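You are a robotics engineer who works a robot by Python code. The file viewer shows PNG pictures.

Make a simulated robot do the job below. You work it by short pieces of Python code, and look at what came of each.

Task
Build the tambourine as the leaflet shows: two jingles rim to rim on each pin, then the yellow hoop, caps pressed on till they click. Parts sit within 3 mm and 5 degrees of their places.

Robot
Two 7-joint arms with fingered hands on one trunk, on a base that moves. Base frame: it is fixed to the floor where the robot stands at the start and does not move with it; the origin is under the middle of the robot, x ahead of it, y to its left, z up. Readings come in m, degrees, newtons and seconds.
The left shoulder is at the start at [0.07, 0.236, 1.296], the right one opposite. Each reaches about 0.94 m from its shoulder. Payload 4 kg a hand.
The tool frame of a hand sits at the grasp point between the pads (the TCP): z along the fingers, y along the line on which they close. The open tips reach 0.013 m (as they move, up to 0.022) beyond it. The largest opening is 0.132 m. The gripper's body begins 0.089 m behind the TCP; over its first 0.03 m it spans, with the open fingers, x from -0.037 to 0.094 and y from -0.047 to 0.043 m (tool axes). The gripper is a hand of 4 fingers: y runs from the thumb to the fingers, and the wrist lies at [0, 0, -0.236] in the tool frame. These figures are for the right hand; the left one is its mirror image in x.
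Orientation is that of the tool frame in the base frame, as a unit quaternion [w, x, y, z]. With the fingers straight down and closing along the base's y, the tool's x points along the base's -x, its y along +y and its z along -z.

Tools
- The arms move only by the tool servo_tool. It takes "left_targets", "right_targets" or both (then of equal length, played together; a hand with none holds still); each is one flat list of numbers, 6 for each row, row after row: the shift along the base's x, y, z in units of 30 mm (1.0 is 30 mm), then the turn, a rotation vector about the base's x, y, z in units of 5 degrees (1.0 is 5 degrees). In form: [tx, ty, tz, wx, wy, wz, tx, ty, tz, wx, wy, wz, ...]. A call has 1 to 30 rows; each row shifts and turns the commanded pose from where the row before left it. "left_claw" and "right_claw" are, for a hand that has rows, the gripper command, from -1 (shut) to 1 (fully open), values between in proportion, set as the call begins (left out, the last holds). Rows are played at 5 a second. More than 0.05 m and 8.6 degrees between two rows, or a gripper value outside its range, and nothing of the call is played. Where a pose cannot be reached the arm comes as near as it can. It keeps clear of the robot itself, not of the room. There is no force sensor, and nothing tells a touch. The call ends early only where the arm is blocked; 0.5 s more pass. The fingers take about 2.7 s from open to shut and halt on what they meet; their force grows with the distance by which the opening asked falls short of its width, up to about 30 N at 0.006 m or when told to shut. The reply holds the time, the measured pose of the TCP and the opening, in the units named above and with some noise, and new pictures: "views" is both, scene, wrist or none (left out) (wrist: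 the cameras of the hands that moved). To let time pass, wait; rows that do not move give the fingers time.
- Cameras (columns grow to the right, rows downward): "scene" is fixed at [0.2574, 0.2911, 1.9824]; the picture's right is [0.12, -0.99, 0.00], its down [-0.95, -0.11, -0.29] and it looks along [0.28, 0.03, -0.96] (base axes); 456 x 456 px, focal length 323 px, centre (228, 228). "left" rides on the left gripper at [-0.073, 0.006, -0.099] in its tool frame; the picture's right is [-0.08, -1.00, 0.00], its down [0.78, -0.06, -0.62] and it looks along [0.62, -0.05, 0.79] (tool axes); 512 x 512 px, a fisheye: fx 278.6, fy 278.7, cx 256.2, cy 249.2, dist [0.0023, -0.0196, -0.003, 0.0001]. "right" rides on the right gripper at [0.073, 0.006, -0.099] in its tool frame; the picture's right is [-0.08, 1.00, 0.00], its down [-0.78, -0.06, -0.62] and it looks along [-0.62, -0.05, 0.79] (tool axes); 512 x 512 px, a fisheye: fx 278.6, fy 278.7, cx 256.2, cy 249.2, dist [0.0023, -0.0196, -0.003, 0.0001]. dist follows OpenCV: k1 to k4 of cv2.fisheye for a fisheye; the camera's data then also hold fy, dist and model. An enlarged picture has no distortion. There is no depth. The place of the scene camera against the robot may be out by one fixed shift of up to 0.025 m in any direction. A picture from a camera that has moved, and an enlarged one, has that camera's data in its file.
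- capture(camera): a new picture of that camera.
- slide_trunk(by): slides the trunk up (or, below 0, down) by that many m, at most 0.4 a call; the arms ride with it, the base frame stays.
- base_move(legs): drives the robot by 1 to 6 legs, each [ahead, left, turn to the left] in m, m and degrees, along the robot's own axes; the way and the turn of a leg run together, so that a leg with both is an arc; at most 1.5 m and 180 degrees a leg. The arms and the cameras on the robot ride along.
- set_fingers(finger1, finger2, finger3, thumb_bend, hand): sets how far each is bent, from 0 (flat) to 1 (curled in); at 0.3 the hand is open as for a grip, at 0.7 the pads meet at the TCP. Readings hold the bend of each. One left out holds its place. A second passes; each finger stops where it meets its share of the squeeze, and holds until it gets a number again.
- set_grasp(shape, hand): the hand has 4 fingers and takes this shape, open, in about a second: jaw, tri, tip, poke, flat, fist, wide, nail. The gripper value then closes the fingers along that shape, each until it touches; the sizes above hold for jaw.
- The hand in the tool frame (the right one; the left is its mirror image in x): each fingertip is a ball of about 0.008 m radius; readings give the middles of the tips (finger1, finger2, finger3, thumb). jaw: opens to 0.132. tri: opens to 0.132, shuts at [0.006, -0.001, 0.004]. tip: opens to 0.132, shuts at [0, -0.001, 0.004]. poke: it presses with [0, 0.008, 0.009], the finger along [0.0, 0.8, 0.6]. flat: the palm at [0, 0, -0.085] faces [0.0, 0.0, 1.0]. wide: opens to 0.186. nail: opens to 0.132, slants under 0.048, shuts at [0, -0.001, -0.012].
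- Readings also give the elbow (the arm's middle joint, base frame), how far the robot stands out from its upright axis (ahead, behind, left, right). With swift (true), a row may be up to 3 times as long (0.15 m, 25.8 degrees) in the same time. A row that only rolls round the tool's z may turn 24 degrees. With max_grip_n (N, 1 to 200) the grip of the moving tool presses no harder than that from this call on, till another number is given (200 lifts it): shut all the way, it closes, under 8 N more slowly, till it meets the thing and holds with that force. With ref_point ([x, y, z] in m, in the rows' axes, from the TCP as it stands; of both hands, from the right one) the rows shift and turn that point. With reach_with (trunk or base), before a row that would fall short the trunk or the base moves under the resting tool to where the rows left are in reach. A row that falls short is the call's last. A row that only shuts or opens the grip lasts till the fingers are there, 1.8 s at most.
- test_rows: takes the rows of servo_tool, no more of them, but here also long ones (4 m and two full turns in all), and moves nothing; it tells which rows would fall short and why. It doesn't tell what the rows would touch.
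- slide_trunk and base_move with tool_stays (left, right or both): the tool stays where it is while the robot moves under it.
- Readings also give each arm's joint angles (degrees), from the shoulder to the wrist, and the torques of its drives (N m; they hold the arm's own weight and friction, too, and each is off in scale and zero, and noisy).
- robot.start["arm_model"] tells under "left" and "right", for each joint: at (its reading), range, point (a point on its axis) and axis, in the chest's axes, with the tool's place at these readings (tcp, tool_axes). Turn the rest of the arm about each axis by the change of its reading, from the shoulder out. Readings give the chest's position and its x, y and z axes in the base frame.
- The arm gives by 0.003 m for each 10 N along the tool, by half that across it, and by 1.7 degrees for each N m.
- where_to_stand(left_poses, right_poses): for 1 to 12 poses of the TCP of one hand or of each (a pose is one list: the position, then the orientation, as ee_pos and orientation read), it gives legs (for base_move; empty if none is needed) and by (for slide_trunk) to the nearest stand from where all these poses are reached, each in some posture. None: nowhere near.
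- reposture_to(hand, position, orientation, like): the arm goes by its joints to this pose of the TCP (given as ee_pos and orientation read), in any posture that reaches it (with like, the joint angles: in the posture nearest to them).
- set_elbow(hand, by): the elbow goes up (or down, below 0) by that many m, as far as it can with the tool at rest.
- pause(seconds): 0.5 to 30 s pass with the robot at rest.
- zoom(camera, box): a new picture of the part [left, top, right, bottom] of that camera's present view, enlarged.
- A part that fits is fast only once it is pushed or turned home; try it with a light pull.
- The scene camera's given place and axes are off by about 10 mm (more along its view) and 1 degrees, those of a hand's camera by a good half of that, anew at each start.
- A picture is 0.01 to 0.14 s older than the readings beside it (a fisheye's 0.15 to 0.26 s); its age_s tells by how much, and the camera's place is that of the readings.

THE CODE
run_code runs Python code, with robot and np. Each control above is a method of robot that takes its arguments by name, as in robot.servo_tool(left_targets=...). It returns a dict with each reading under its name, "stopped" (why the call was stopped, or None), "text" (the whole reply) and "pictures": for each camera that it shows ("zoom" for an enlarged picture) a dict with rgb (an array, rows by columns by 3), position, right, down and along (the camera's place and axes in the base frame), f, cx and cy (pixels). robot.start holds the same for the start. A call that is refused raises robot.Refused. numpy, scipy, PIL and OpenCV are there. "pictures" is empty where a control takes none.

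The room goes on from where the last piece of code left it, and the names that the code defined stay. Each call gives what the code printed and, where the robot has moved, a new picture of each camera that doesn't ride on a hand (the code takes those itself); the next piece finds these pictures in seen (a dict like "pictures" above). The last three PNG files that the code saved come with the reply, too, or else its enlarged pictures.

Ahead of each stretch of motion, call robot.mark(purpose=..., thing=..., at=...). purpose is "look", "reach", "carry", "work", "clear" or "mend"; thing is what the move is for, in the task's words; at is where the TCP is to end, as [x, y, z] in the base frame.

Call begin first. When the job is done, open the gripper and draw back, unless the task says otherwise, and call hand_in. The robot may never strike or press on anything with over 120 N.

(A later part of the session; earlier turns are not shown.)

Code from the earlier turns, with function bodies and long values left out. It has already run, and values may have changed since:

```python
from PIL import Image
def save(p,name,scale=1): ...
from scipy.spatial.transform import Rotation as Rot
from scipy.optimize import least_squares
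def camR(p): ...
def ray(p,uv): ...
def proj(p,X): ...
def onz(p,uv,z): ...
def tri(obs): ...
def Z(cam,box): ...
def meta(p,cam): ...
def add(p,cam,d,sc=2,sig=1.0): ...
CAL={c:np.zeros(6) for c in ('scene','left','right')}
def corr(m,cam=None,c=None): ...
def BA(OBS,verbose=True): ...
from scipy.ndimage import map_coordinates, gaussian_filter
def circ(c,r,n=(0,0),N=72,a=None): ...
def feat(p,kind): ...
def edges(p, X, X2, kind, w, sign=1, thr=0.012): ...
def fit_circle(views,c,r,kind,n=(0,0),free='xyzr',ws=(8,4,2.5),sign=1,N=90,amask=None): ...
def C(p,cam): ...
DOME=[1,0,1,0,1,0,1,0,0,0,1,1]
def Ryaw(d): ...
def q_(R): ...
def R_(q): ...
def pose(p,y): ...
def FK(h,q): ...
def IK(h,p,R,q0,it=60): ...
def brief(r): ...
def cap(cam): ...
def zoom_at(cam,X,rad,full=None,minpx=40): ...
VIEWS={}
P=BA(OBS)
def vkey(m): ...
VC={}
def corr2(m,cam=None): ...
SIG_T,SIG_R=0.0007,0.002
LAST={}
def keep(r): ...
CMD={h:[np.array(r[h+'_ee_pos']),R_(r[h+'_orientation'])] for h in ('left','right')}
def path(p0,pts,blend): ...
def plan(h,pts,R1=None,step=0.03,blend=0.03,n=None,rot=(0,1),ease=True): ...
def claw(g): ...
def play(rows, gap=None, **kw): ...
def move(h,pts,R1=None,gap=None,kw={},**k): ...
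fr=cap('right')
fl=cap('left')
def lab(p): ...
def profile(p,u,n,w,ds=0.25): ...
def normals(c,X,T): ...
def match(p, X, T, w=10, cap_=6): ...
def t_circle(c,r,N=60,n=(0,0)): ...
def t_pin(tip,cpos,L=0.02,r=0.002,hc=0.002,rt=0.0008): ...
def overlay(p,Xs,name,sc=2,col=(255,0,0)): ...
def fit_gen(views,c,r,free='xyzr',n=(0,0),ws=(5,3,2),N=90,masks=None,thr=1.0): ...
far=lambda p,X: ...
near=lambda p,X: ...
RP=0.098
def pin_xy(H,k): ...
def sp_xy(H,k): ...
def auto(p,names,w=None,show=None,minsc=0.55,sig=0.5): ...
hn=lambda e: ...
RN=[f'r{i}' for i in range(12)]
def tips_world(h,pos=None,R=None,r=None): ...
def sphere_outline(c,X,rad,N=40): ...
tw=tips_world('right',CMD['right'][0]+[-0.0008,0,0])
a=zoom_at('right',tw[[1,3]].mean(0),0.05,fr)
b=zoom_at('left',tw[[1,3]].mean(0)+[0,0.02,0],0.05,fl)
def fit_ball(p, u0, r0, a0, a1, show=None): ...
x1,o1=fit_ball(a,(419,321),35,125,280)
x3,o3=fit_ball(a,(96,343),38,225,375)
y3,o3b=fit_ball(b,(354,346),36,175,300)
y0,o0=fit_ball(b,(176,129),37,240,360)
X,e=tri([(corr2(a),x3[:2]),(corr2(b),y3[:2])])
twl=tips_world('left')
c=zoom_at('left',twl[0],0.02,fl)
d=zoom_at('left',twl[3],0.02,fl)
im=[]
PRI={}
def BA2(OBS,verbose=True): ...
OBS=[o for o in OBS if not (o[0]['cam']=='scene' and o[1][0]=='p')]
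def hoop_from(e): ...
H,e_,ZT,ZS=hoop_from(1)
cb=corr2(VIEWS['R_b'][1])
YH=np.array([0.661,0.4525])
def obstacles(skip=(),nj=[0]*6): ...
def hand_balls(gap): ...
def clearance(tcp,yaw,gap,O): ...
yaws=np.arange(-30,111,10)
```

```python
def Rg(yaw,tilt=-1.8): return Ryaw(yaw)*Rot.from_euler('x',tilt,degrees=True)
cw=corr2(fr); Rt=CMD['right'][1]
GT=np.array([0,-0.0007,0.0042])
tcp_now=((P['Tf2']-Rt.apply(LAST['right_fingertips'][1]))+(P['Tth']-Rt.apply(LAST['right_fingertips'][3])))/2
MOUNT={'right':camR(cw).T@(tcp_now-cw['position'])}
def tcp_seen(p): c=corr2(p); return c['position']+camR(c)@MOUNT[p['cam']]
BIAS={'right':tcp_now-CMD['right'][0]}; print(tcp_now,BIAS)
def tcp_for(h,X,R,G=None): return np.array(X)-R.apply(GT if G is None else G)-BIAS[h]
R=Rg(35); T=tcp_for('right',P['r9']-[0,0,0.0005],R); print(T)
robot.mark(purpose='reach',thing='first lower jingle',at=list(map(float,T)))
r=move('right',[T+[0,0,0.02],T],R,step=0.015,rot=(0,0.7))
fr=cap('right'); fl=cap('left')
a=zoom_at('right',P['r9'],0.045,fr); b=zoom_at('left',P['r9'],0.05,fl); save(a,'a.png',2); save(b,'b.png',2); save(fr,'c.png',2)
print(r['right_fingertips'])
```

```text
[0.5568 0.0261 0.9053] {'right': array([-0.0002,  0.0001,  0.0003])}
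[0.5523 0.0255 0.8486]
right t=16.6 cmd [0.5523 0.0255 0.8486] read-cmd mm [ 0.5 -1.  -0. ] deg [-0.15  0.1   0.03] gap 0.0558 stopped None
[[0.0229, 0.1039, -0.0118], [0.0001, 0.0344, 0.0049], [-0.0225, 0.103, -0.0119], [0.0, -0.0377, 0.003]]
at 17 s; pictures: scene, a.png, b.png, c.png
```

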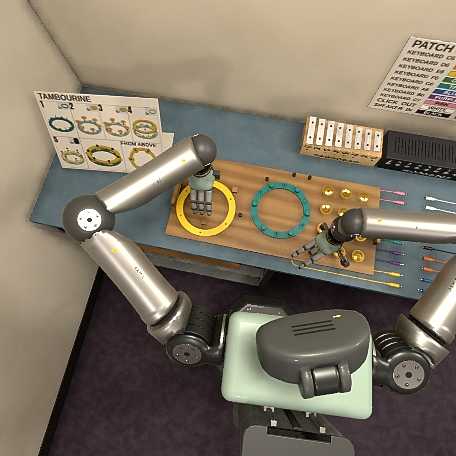

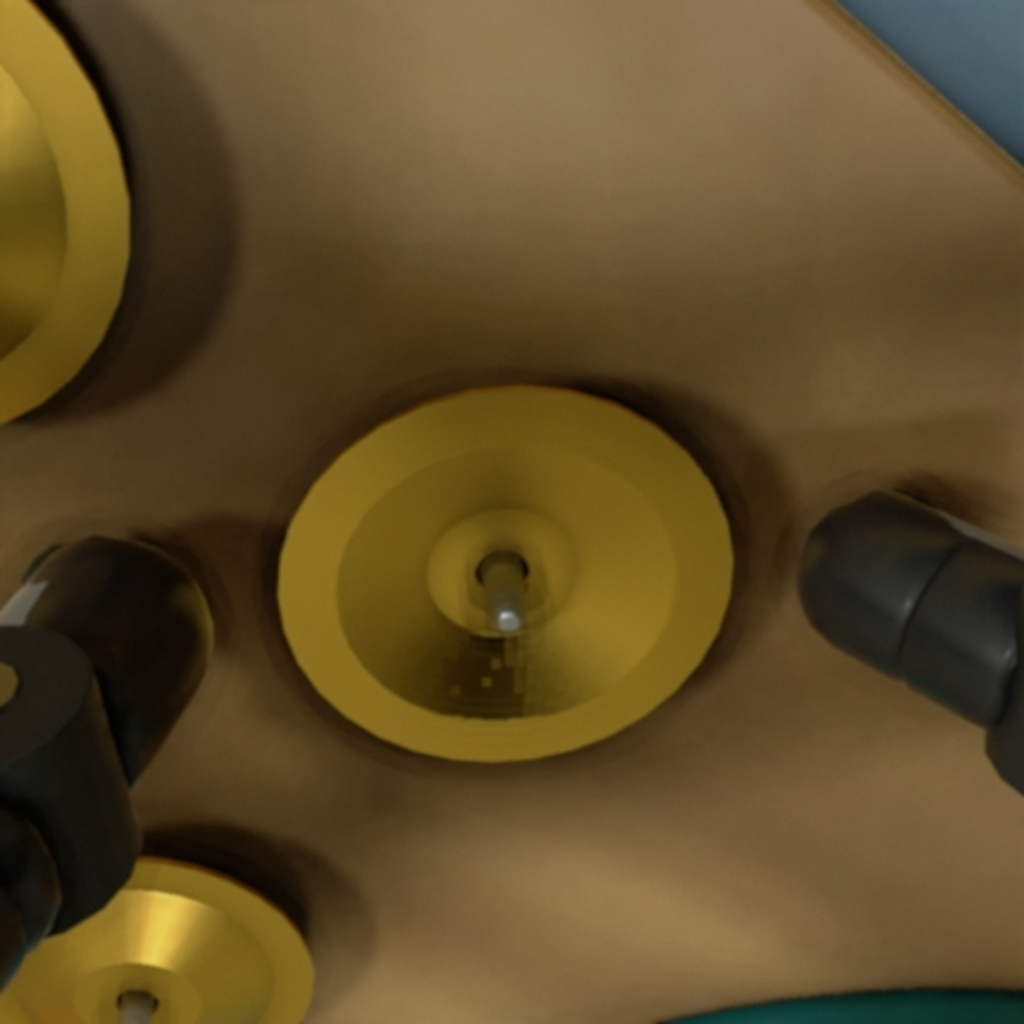

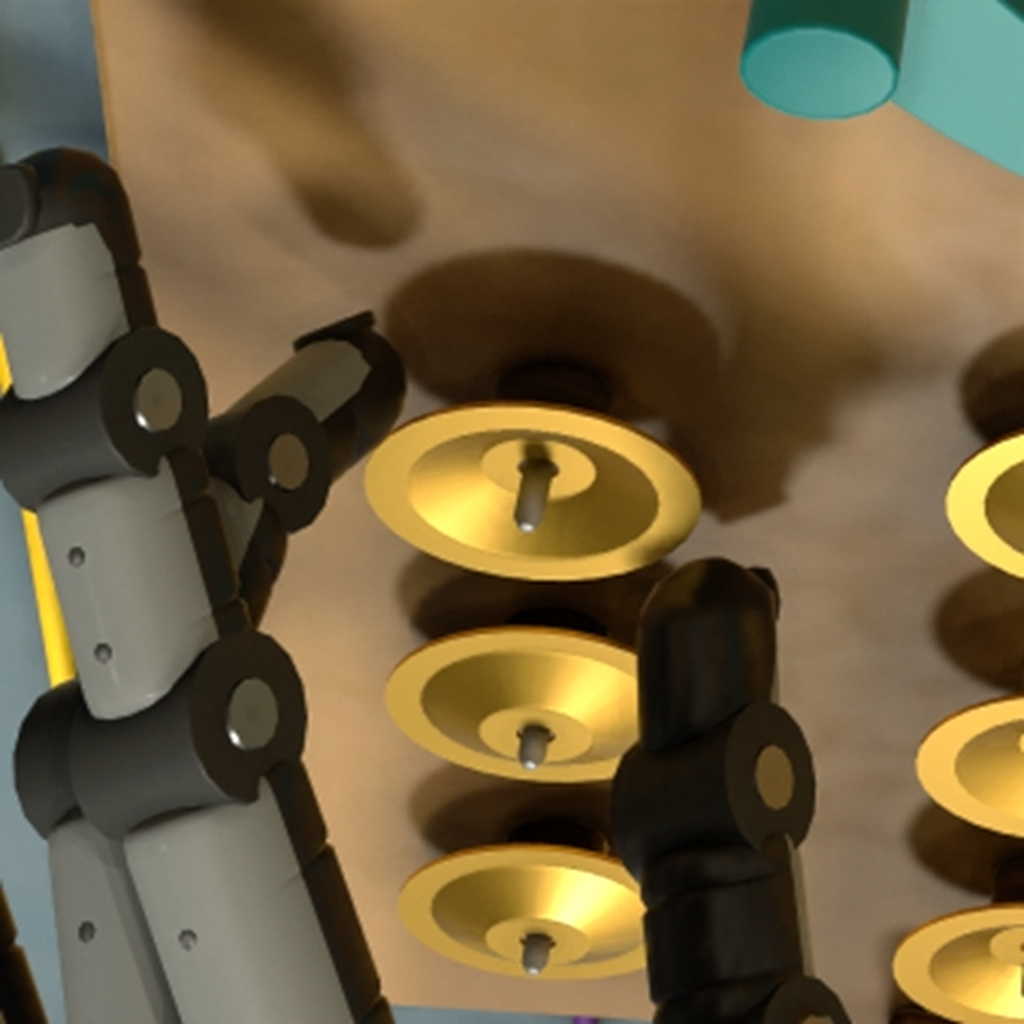

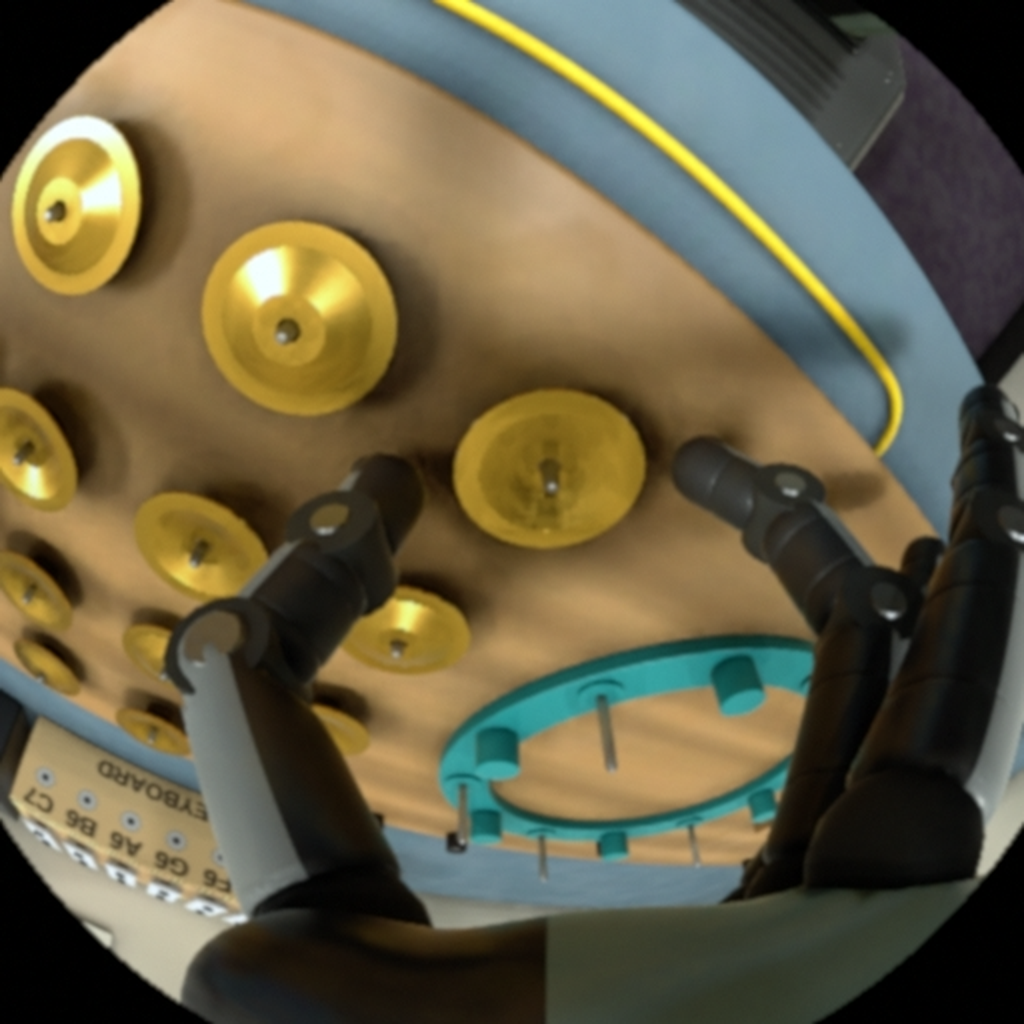

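```python
import time
t0=time.time()
GONE=set(); EP=1
def visible(c,X):
    u=proj(c,X)[0]; return np.hypot(*(u-[256,249]))<255 and 8<u.min() and u.max()<504
def survey(cam,names=None,full=None,maxz=8,show=None):
    full=full or cap(cam); c=corr2(full)
    names=names or hn(EP)+[f'r{i}' for i in range(12) if i not in GONE]
    if cam!='scene':
        names=[n for n in names if visible(c,P[n]) and (P[n]-c['position'])@c['along']/np.linalg.norm(P[n]-c['position'])>0.62]
    L=lab(full)[...,0]; keepn=[]
    for n in names:
        u=proj(c,P[n])[0].astype(int)
        if L[u[1],u[0]]>17: keepn.append(n)
    names=sorted(keepn,key=lambda n:np.linalg.norm(P[n]-c['position'])); out=[]; zs=[]
    def bbox(n):
        X=circ(P[n],0.027,N=16) if n[0]=='r' else circ(P[n],0.013,N=16) if n[0]=='s' else np.r_[circ(P[n]+[0,0,0.003],0.005,N=8),circ(P[n]-[0,0,0.022],0.005,N=8)]
        u=proj(c,X); return np.r_[u.min(0)-2,u.max(0)+2]
    W=full['rgb'].shape[0]; lim=150 if cam=='right' else 110
    while names and len(zs)<maxz:
        grp=[names[0]]; B=bbox(names[0])
        for n in names[1:]:
            b=bbox(n); B2=np.r_[np.minimum(B[:2],b[:2]),np.maximum(B[2:],b[2:])]
            if (B2[2:]-B2[:2]).max()<lim: B=B2; grp.append(n)
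        names=[n for n in names if n not in grp]
        m=(B[:2]+B[2:])/2; s=max((B[2:]-B[:2]).max(),70)/2; m=np.clip(m,s,W-s)
        p=Z(cam,np.clip(np.round([m[0]-s,m[1]-s,m[0]+s,m[1]+s]),0,W)); p['cam']=cam; zs.append(p)
        out+=auto(p,grp)
    return out,zs
def resect(obs,verbose=True):
    m0=obs[0][0]; k=vkey(m0); base=[corr(o[0]) for o in obs]; c0=base[0]; R0_=camR(c0)
    dc=np.array([ray(b,o[2])[0]@R0_ for b,o in zip(base,obs)]); X=np.array([P[o[1]] for o in obs])
    w=np.array([o[0]['f']/max(d[2],0.5)/o[3] for o,d in zip(obs,dc)]); w=1/np.hypot(1/w,0.00012/np.linalg.norm(X-c0['position'],axis=1))
    e1=np.cross(dc,[0,1,0]); e1/=np.linalg.norm(e1,axis=1,keepdims=True); e2=np.cross(dc,e1); sg=np.r_[[SIG_R]*3,[SIG_T]*3]
    def res(v):
        d=(X-c0['position']-v[3:])@(Rot.from_rotvec(v[:3]).as_matrix()@R0_); d/=np.linalg.norm(d,axis=1,keepdims=True)
        return np.c_[np.sum(d*e1,1),np.sum(d*e2,1)]*w[:,None]
    v=np.zeros(6); ww=np.ones(len(obs))
    for it in range(8):
        v=least_squares(lambda v:np.r_[(res(v)*ww[:,None]).ravel(),v/sg],v,x_scale=sg).x
        e=np.linalg.norm(res(v),axis=1); ww=1/np.sqrt(np.sqrt(1+(e/1.5)**2)) if it<3 else 1/np.sqrt(1+(e/2)**2)
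    VC[k]=v
    if verbose: print(m0['cam'],'view corr',np.round(v*1000,1),'res',{o[1]:float(round(x,1)) for o,x in zip(obs,e)})
    return e
ob,zs=survey('right',full=fr); resect(ob); OBS+=ob
print(BA2(OBS,1))
def show_grip(h,p,X):
    t=tcp_seen(p); BIAS[h]=t-CMD[h][0]; g=CMD[h][1].inv().apply(X-t); print('bias',np.round(BIAS[h]*1000,1),'thing in tool mm',np.round(g*1000,1)); return g
show_grip('right',fr,P['r9']-[0,0,0.0005]); print(time.time()-t0)
```

```text
right view corr [ 1.1 -0.7 -0.9  0.2  0.1  2.6] res {'r10': 2.9, 'r9': 1.2, 'r1': 0.1, 's0_1': 0.7, 's1_1': 1.3, 'p0_1': 1.0, 's5_1': 2.0, 'p2_1': 0.3, 's2_1': 6.9, 'p3_1': 0.7}
n 389 views 9 median 0.51
scene [ -8.8 -17.1   5.  -11.2  -9.6  12.4] +- [2.7 2.5 1.6 2.8 3.2 2. ]
left [ 6.4 -3.5 11.1 -5.2 -1.9 -1. ] +- [1.5 1.7 1.8 0.7 0.7 0.8]
right [ 0.1 -5.1  3.1 -7.  -1.1 -0.5] +- [1.8 1.9 1.8 0.7 0.7 0.8]
[('Bt', 'scene', 3.6), ('j9', 'right', 3.6), ('s2_1', 'right', 6.1)]
bias [-1.1 -1.9  4.1] thing in tool mm [-1.6 -0.1  8.3]
9.821685314178467
at 17 s; pictures: 080_zoom.png, 081_zoom.png, 082_zoom.png
```

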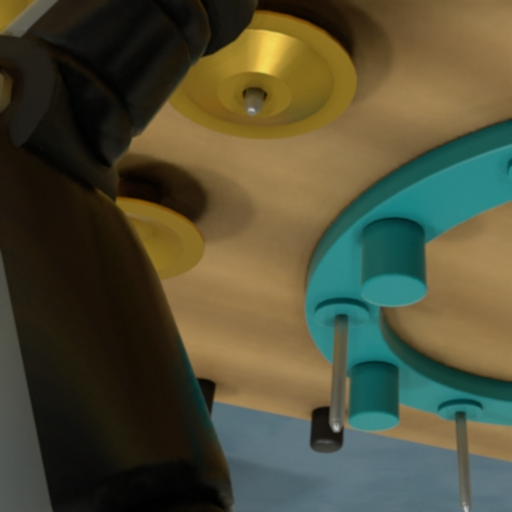

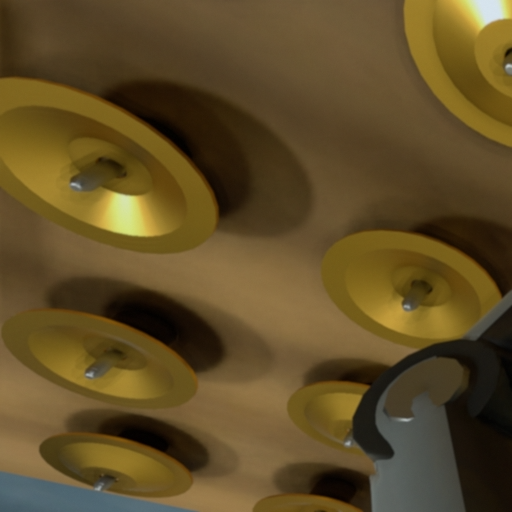

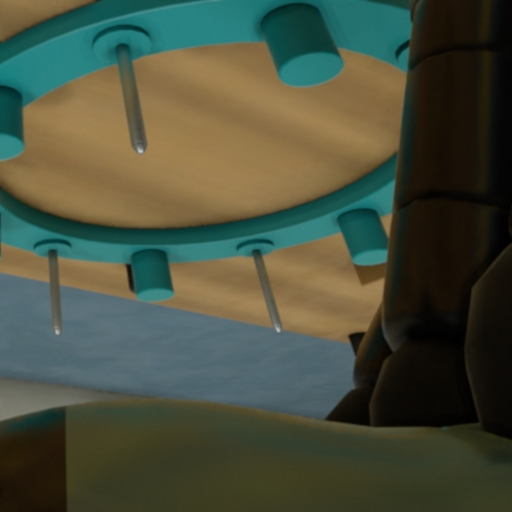

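```python
fr2=cap('right'); print(fr['position'],fr2['position'],fr['age_s'],fr2['age_s'],np.abs(fr['rgb'].astype(float)-fr2['rgb']).mean())
a2=zoom_at('right',P['r9'],0.045,fr2); print(a['f'],a2['f'],a['cx'],a2['cx'],a['cy'],a2['cy'])
for p in (a,a2):
    c_=corr2(p); x,e,n=fit_gen([c_],P['r9'],0.0222,free='xyz'); print(x,e,n,'dist',np.linalg.norm(x[:3]-c_['position']))
    print(fit_gen([c_],P['r9'],0.0222,free='xyr'))
for key,i in (('R_c',1),('R_b',1),('L_a',1),('L_c',0)):
    print(key,[fit_gen([corr2(VIEWS[key][i])],P[f'r{j}'],0.0222,free='xyr')[0][3].round(5) for j in (9,10,11,8)])
print({k:VC[k].round(4) for k in list(VC)[-2:]})
print(P['Tf2'],P['Tth'],P['r9'])
save(a2,'a.png',2)
```

```text
[ 0.4912 -0.016   0.9479] [ 0.4912 -0.016   0.9479] 0.245 0.245 5.668772379557292
654.4 661.6 207.2 207.0 322.4 325.8
[0.552  0.0248 0.8453 0.0222 0.     0.    ] 0.25 90 dist 0.1283118159330305
(array([0.5522, 0.0249, 0.845 , 0.0223, 0.    , 0.    ]), np.float64(0.25), 90)
[0.5521 0.0247 0.8453 0.0222 0.     0.    ] 0.25 90 dist 0.12831601292827535
(array([0.5522, 0.0249, 0.845 , 0.0223, 0.    , 0.    ]), np.float64(0.25), 90)
R_c [np.float64(0.02224), np.float64(0.02221), np.float64(0.0223), np.float64(0.02226)]
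R_b [np.float64(0.02216), np.float64(0.02217), np.float64(0.02225), np.float64(0.02223)]
L_a [np.float64(0.02214), np.float64(0.02218), np.float64(0.02218), np.float64(0.02219)]
L_c [np.float64(0.02224), np.float64(0.02226), np.float64(0.02209), np.float64(0.02215)]
{('right', np.float64(0.4864), np.float64(0.0061), np.float64(1.0035), np.float64(0.5941), np.float64(0.1611), np.float64(-0.7881)): array([-0.0004, -0.0012, -0.0005,  0.0005, -0.0001, -0.0013]), ('right', np.float64(0.4912), np.float64(-0.016), np.float64(0.9479), np.float64(0.515), np.float64(0.3298), np.float64(-0.7912)): array([ 0.0013, -0.0004,  0.0001, -0.0001, -0.0002,  0.0017])}
[0.545  0.0586 0.9006] [ 0.5697 -0.0099  0.902 ] [0.5524 0.0246 0.845 ]
at 17 s; pictures: a.png
```

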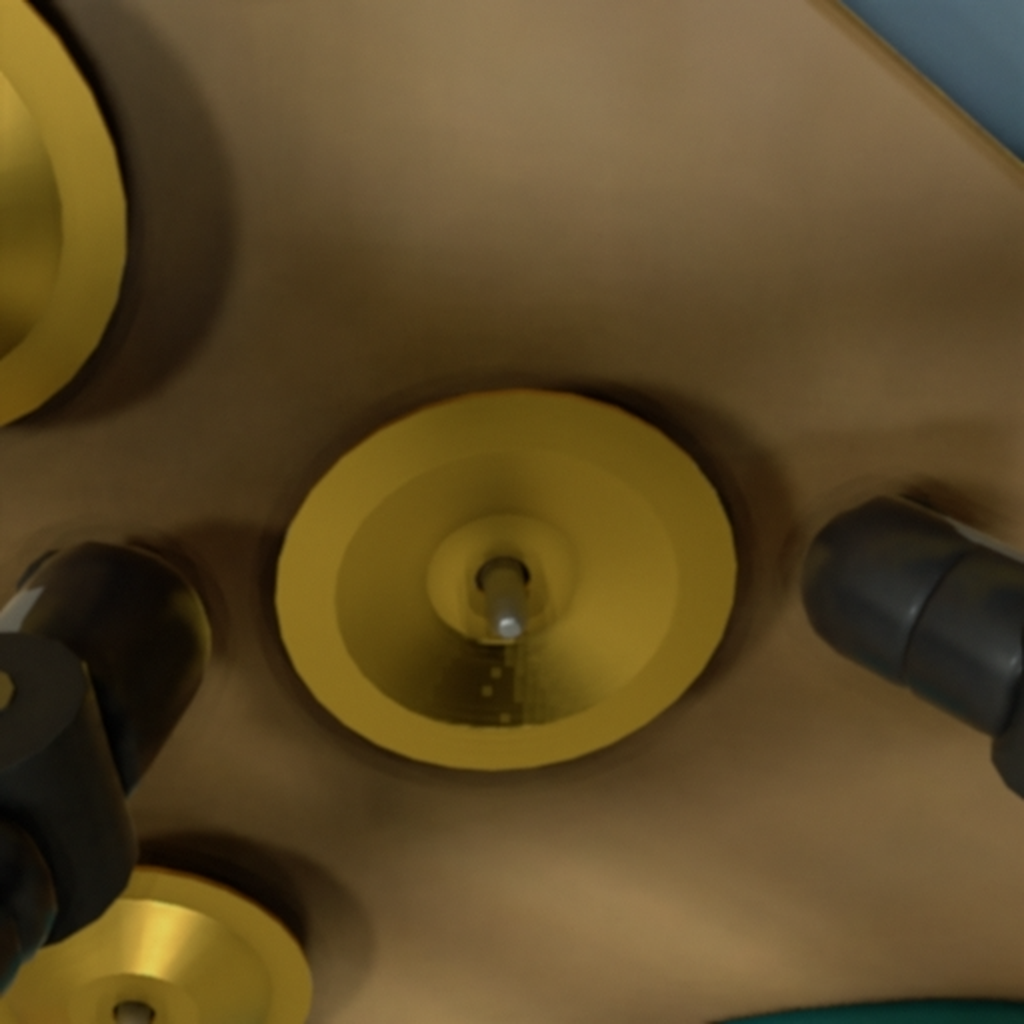

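```python
k_old=vkey(meta(fr,'right')); OBS=[o for o in OBS if vkey(o[0])!=k_old]; VC.pop(k_old,None)
r=keep(robot.pause(seconds=0.5)); brief(r)
fr=cap('right'); print(fr['position'])
ob,zs=survey('right',full=fr); resect(ob); OBS+=ob
print(BA2(OBS,1))
show_grip('right',fr,P['r9']-[0,0,0.0005])
a=zoom_at('right',P['r9'],0.045,fr); save(a,'a.png',2)
```

```text
left [0.6616 0.4404 1.0102] rv [-0.13  0.13 90.  ] gap 0.1318 q [135.9, 42.7, -128.3, 106.8, -76.6, 29.3, -33.7]
right [0.5527 0.0245 0.8489] rv [ 1.63  0.7  34.91] gap 0.0558 q [113.6, 32.1, -121.0, 127.9, -62.6, 6.0, 56.9]
t 17.1 stopped None
[ 0.4911 -0.0159  0.9482]
right view corr [ 1.7 -0.3 -0.1 -0.1 -0.1 -0.8] res {'r1': 0.8, 's0_1': 1.1, 'p1_1': 4.8, 's1_1': 0.6, 'p0_1': 0.1, 's5_1': 0.4, 'p2_1': 1.6, 's2_1': 1.8, 'p3_1': 2.1}
n 388 views 9 median 0.5
scene [ -8.5 -17.7   4.6 -10.4  -9.1  13.8] +- [2.7 2.5 1.6 2.9 3.2 2. ]
left [ 6.2 -3.6 10.9 -5.1 -2.  -0.5] +- [1.5 1.7 1.8 0.7 0.7 0.8]
right [-0.7 -5.2  3.  -6.7 -1.6  0.5] +- [1.8 1.9 1.8 0.7 0.7 0.8]
[('Bt', 'scene', 3.6), ('j9', 'right', 3.5), ('p1_1', 'left', 4.0)]
bias [-0.9 -1.1  1.7] thing in tool mm [-1.2 -0.2  5.6]
at 17 s; pictures: scene, a.png
```

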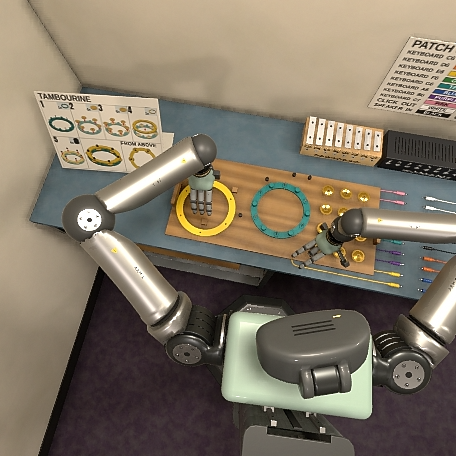

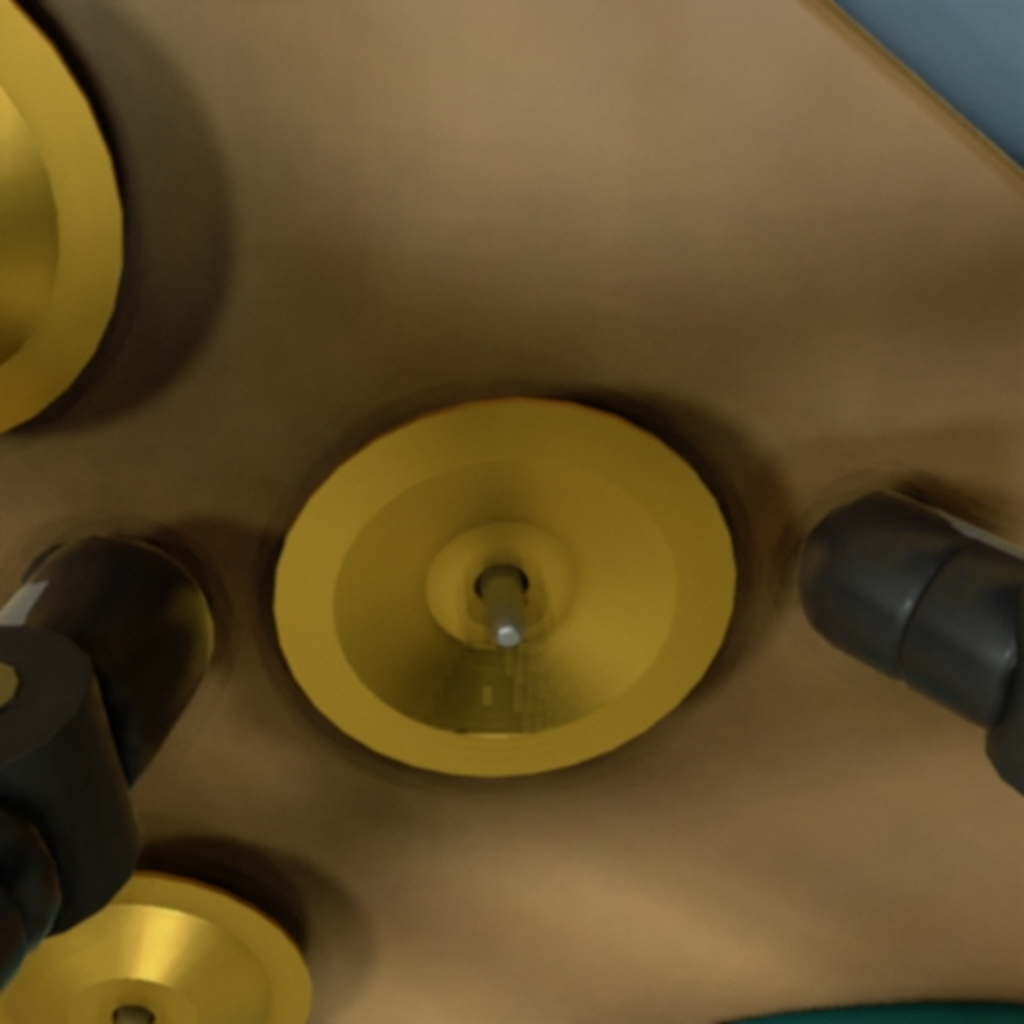

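```python
RJ=0.02222
def fit_jingle(p,X,free='xyz',n=(0,0)):
    c_=corr2(p); x,e,k=fit_circle([c_],X,RJ,'gold',n=n,free=free,ws=(14,6,3),N=120)
    def ok(p_,X_):
        u=proj(p_,X_); u2=proj(p_,X_.mean(0)+(X_-X_.mean(0))*0.95); F=feat(p_,'gold')
        return map_coordinates(F,[u2[:,1],u2[:,0]],order=1,mode='nearest')>0.9
    x,e,k=fit_gen([c_],x[:3],RJ,free=free,n=x[4:],ws=(3,2),N=120,masks=ok)
    return x,e,k
x,e,k=fit_jingle(a,P['r9']); print(x,e,k); show_grip('right',fr,x[:3]-[0,0,0.0005])
print(fit_jingle(a,P['r9'],'xyzab'))
for p in zs:
    for nm in ('r9','r10','r11','r8'):
        X,T=t_circle(P[nm],0.0222,90); u=proj(corr2(p),X)
        if u.min()>2 and u.max()<510: print(nm,match(p,X,T,20),(map_coordinates(lab(p)[...,0],[u[:,1],u[:,0]],order=1)<14).mean())
x1,o1=fit_ball(a,(438,285),38,125,280); x3,o3=fit_ball(a,(61,313),46,225,375); print(x1,x3)
print(proj(corr2(a),tcp_seen(a)+CMD['right'][1].apply(np.array(LAST['right_fingertips'])[[1,3]])))
```

```text
[0.5525 0.0254 0.845  0.0222 0.     0.    ] 0.23 120
bias [-0.9 -1.1  1.7] thing in tool mm [-1.5  0.   5.8]
(array([ 0.5525,  0.0254,  0.8449,  0.0222, -0.0009, -0.0084]), np.float64(0.23), 120)
r10 (array([ 0.5, -0.7]), np.float64(1.4871453284744003)) 0.14444444444444443
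r9 (array([ 1.8, -0.4]), np.float64(1.4035508876300642)) 0.14444444444444443
[440.0928 289.0619  41.1003] [ 55.7653 319.4903  51.2697]
[[435.0577 286.6159]
 [ 56.1086 318.3267]]
at 17 s; pictures: none, as the robot has not moved
```

```python
fl=cap('left'); obl,zl=survey('left',full=fl); resect(obl); OBS+=obl
b=zoom_at('left',P['r9'],0.04,fl)
tw=tcp_seen(a)+CMD['right'][1].apply(np.array(LAST['right_fingertips']))
overlay(b,[sphere_outline(corr2(b),t,rr) for t,rr in zip(tw,(0.008,0.008,0.008,0.0093))]+[circ(P['r9'],RJ)],'b.png')
overlay(a,[sphere_outline(corr2(a),t,rr) for t,rr in zip(tw,(0.008,0.008,0.008,0.0093))]+[circ(P['r9'],RJ)],'a.png')
print(tw)
```

```text
left view corr [-0.1 -1.5  0.3 -0.6  0.5 -0.4] res {'p4_1': 0.2, 's3_1': 0.8, 'p3_1': 0.4, 's2_1': 2.3, 'p2_1': 0.4, 's1_1': 0.7, 'p1_1': 1.6, 's0_1': 0.7, 'r3': 0.5, 'r0': 0.3, 's4_1': 0.6, 'p5_1': 0.8, 's5_1': 0.6, 'p0_1': 1.2, 'r6': 0.3, 'r9': 0.2, 'r7': 0.5, 'r4': 0.7, 'r8': 0.4, 'r1': 1.1, 'r5': 0.6, 'r2': 1.2}
[[ 0.4733  0.096   0.8654]
 [ 0.5315  0.0526  0.8465]
 [ 0.511   0.1213  0.8655]
 [ 0.5729 -0.0064  0.8462]]
at 17 s; pictures: b.png, a.png
```

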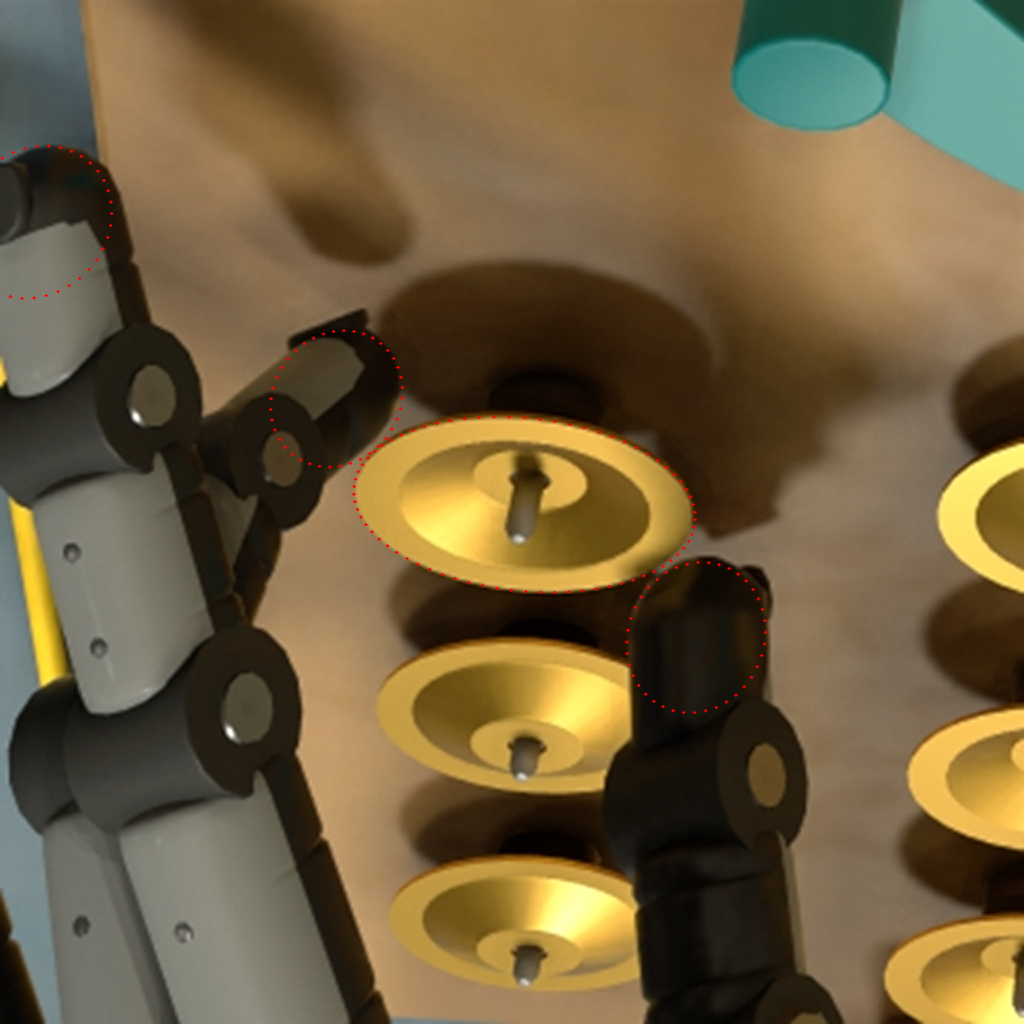

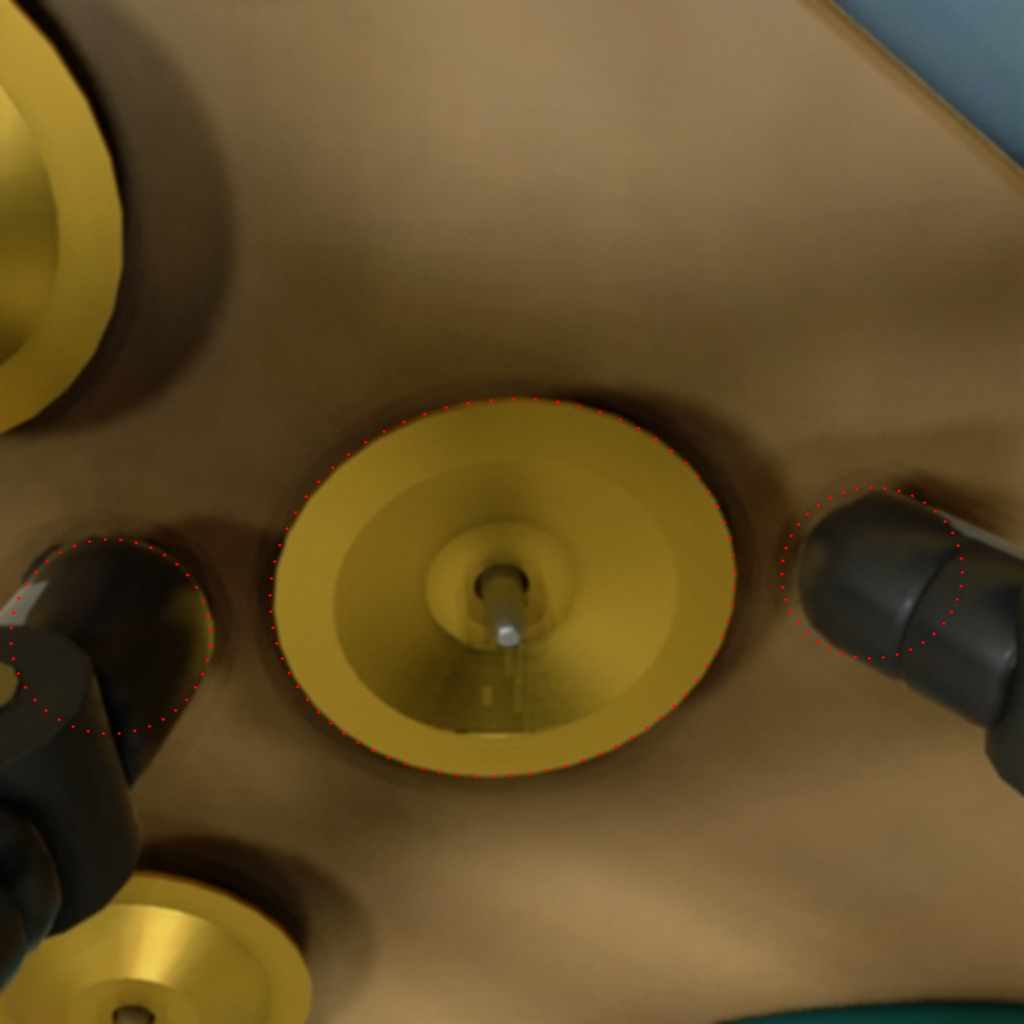

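```python
GT=np.array([0,0,0.0042])
g=np.array([-0.0015,0,0.0058]); R=CMD['right'][1]
T=CMD['right'][0]+R.apply(g-GT)
r=move('right',[T],n=1)
Z0=np.zeros((1,6))
r=play({'right':Z0},{'right':0.0},max_grip_n=5); print(r['right_fingertips'],r['right_bend'])
fr=cap('right'); a=zoom_at('right',P['r9'],0.045,fr); save(a,'a.png',2)
```

```text
right t=17.6 cmd [0.5535 0.0264 0.847 ] read-cmd mm [-1.4 -1.4  1.2] deg [-0.15  0.11 -0.08] gap 0.0558 stopped None
right t=19.1 cmd [0.5535 0.0264 0.847 ] read-cmd mm [-1.3 -1.5  1.2] deg [-0.15  0.11 -0.08] gap 0.0397 stopped None
[[0.0231, 0.0952, -0.0058], [0.0, 0.0269, 0.0049], [-0.0235, 0.095, -0.0057], [0.0002, -0.0295, 0.0033]] [0.09, 0.59, 0.09, 0.58]
at 19 s; pictures: scene, a.png
```

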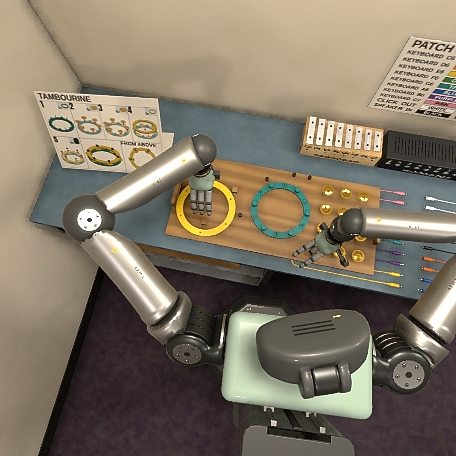

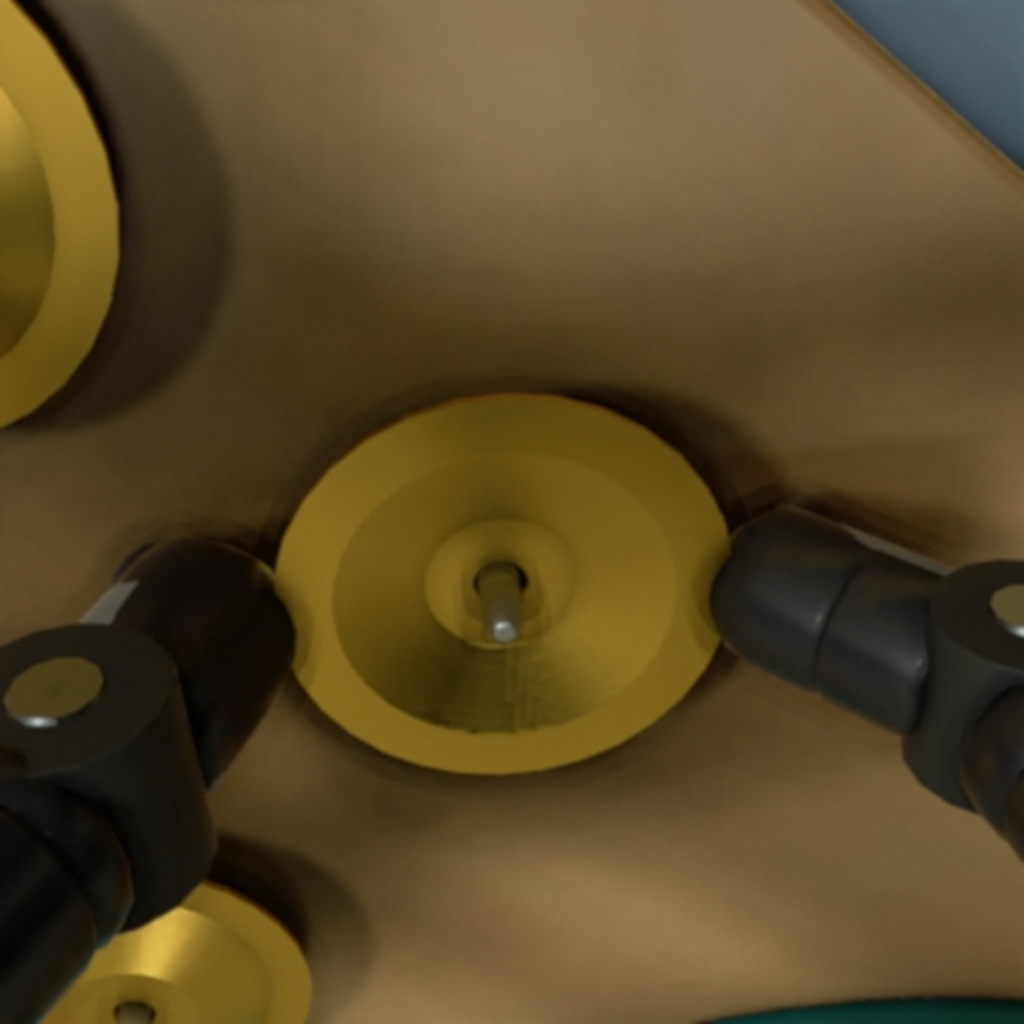

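```python
RTC={'right':(CMD['right'][1].inv()*Rot.from_matrix(camR(corr2(fr2))))}
k_b=[k for k in VC if k[0]=='right'][-1]; m_b=[o[0] for o in OBS if vkey(o[0])==k_b][0]
RTC['right']=R_([0,0,1,0]).inv()*Rot.identity()
Rt_b=Rot.from_rotvec(np.radians([-0.15,0.11,-0.03]))*CMD['right'][1]
RTC['right']=Rt_b.inv()*Rot.from_matrix(camR(corr(m_b)))
def in_tool(p,X):
    c=corr2(p); h=p['cam']; return RTC[h].apply(camR(c).T@(np.array(X)-c['position'])-MOUNT[h])
def R_seen(p): return Rot.from_matrix(camR(corr2(p)))*RTC[p['cam']].inv()
x,e,k=fit_jingle(a,P['r9'],'xyzab'); print(x,e,k,in_tool(a,x[:3]-[0,0,0.0005])*1000,np.degrees(x[4:]))
fl=cap('left'); b=zoom_at('left',P['r9'],0.04,fl); save(b,'b.png',2)
```

```text
[ 0.5521  0.0249  0.8446  0.0222  0.0099 -0.0125] 0.25 108 [ 0.0003 -0.5492  5.6499] [ 0.5676 -0.7172]
at 19 s; pictures: b.png
```

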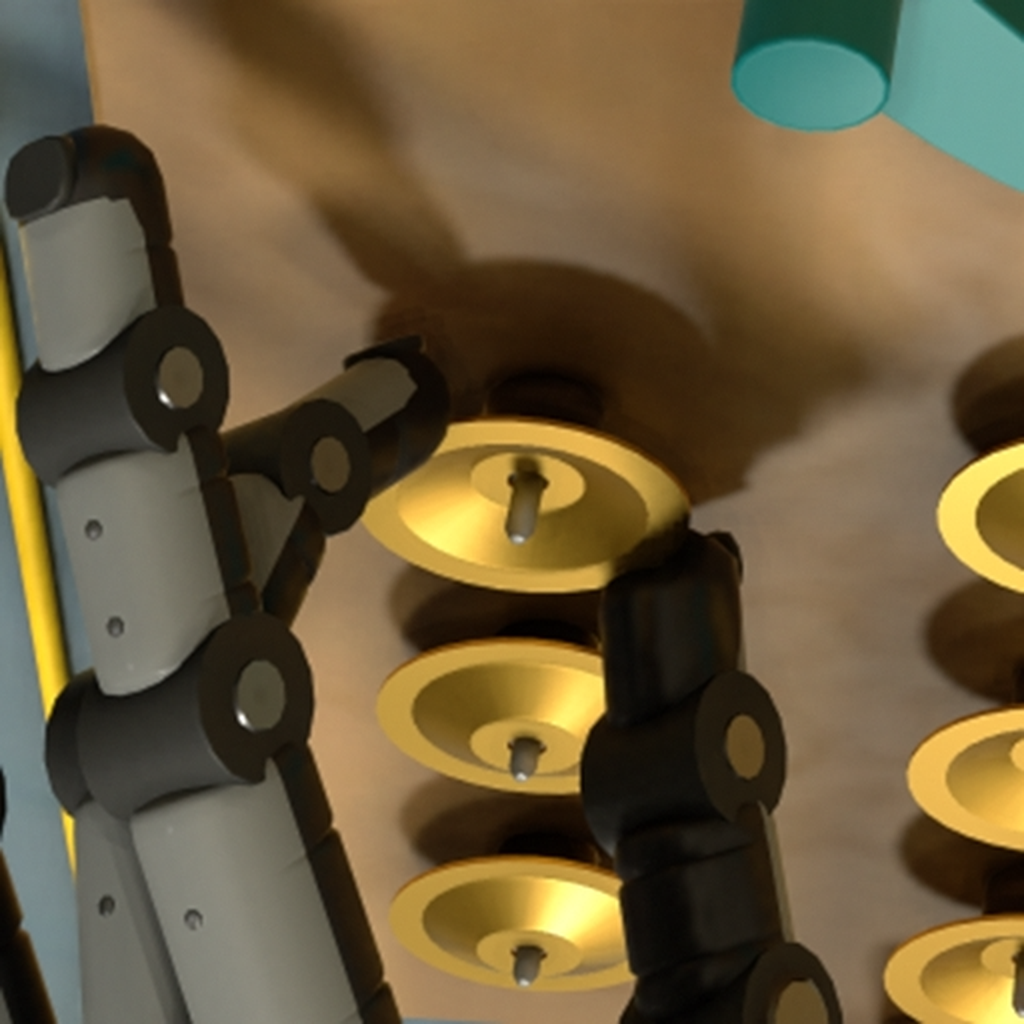

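```python
def withz(rows,k=1): return np.r_[rows,np.zeros((k,6))]
def go(h,pts,R1=None,gap=None,rest=1,kw={},**k): return play({h:withz(plan(h,pts,R1,**k),rest)},{h:gap},**kw)
robot.mark(purpose='carry',thing='first lower jingle',at=[*map(float,pin_xy(H,1)),0.85])
r=go('right',[CMD['right'][0]+[0,0,0.016]],n=3)
def held(h='right',free='xyzab'):
    f=cap(h); X=tcp_seen(f)+R_seen(f).apply([0,0,0.005]); p=zoom_at(h,X,0.032,f)
    x,e,k=fit_jingle(p,X,'xyz'); x,e,k=fit_jingle(p,x[:3],free)
    g=in_tool(p,x[:3]); print('rim top in tool',np.round(g*1000,2),'tilt deg',np.round(np.degrees(x[4:]),1),'fit',e,k)
    return f,p,x,g
fr,a,x,g=held(); overlay(a,[circ(x[:3],RJ,x[4:])],'a.png')
```

```text
right t=20.1 cmd [0.5535 0.0264 0.863 ] read-cmd mm [-1.3 -1.4 -1. ] deg [-0.12 -0.   -0.09] gap 0.0397 stopped None
rim top in tool [-0.2  -0.24  5.68] tilt deg [ 0.7 -1.2] fit 0.28 106
at 20 s; pictures: scene, a.png
```

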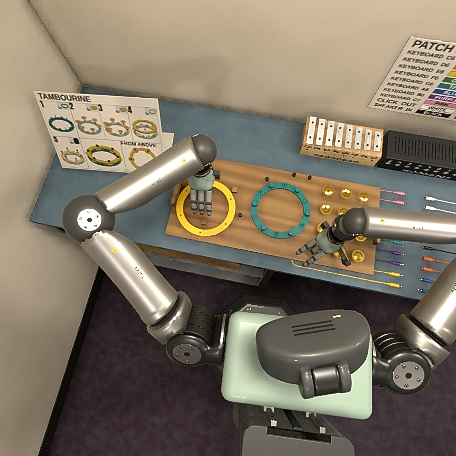

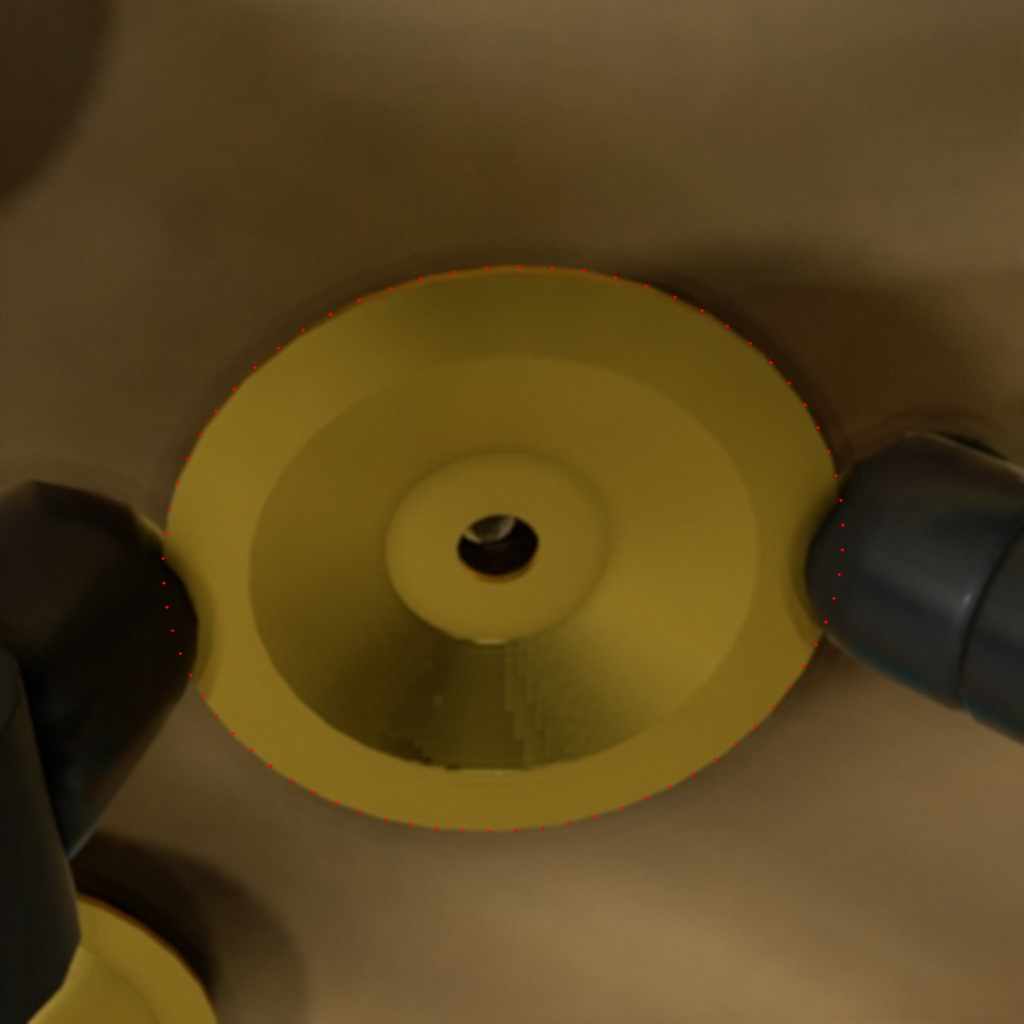

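```python
BIAS['right']=np.array([-0.0009,-0.0011,0.0017])
HJ=0.0047   # rim top to the underside of the middle, for a hollow-up jingle
def carry(k,yaw,g,zr,lift=0.0,h='right'):
    R=Rg(yaw); T=tcp_for(h,np.r_[pin_xy(H,k),zr],R,g); p0=CMD[h][0]; zc=0.904
    d=(T-p0)*[1,1,0]; d/=np.linalg.norm(d)
    pts=([p0+[0,0,lift]] if lift else [])+[np.r_[p0[:2]+d[:2]*0.008,zc],np.r_[T[:2],zc+0.002],T]
    return go(h,pts,R,step=0.035,blend=0.02,rot=(0.15,0.85),rest=2)
r=carry(1,25,g,ZT+HJ+0.007)
def check_hoop(fl=None,verbose=False):
    fl=fl or cap('left'); ob,zs=survey('left',names=hn(EP)+[f'r{i}' for i in range(12) if i not in GONE],full=fl); return fl,ob,zs
GONE.add(9)
fr,a,x,g=held(); ob,zs=survey('right',full=fr); resect(ob)
x,e,k=fit_jingle(a,tcp_seen(a)+R_seen(a).apply(g),'xyzab'); print('right: jingle - pin',np.round((x[:3]-np.r_[pin_xy(H,1),ZT])*1000,2))
fl,obl,zl=check_hoop(); resect(obl)
b=zoom_at('left',x[:3]-[0,0,0.01],0.04,fl)
xl=fit_circle([corr2(b)],x[:3],RJ,'gold',n=x[4:],free='xy',ws=(8,4,2.5)); print('left',np.round((xl[0][:3]-np.r_[pin_xy(H,1),ZT])*1000,2),xl[1:])
pinline=lambda k: np.c_[np.tile(pin_xy(H,k),(12,1)),np.linspace(ZT-0.03,ZT,12)]
overlay(b,[circ(x[:3],RJ,x[4:]),pinline(1)],'b.png'); overlay(fr,[circ(x[:3],RJ,x[4:])]+[pinline(k) for k in range(6)],'a.png')
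```

```text
right t=22.7 cmd [0.7272 0.0901 0.8869] read-cmd mm [-0.1  0.6  1. ] deg [-0.23 -0.21 -0.04] gap 0.0397 stopped None
rim top in tool [-0.26 -0.29  5.72] tilt deg [ 0.7 -1.4] fit 0.27 105
right view corr [ 0.3  0.6 -1.3 -0.3 -0.6 -1.3] res {'p0_1': 0.9, 's0_1': 0.6, 's1_1': 1.5, 'p2_1': 1.0, 'r3': 1.1}
right: jingle - pin [-1.53  0.65 11.62]
left view corr [ 1.4  1.6 -0.6 -0.8  0.6 -1. ] res {'p4_1': 0.6, 's3_1': 0.6, 'p3_1': 0.7, 's2_1': 0.7, 'p2_1': 0.3, 's1_1': 1.0, 's4_1': 0.8, 'p5_1': 3.2, 's5_1': 0.6, 'p0_1': 1.0, 'r7': 0.1, 'r8': 0.1, 'r5': 0.3}
left [-1.99  0.23 11.62] (np.float64(0.38829013217767366), 24)
at 23 s; pictures: scene, b.png, a.png
```

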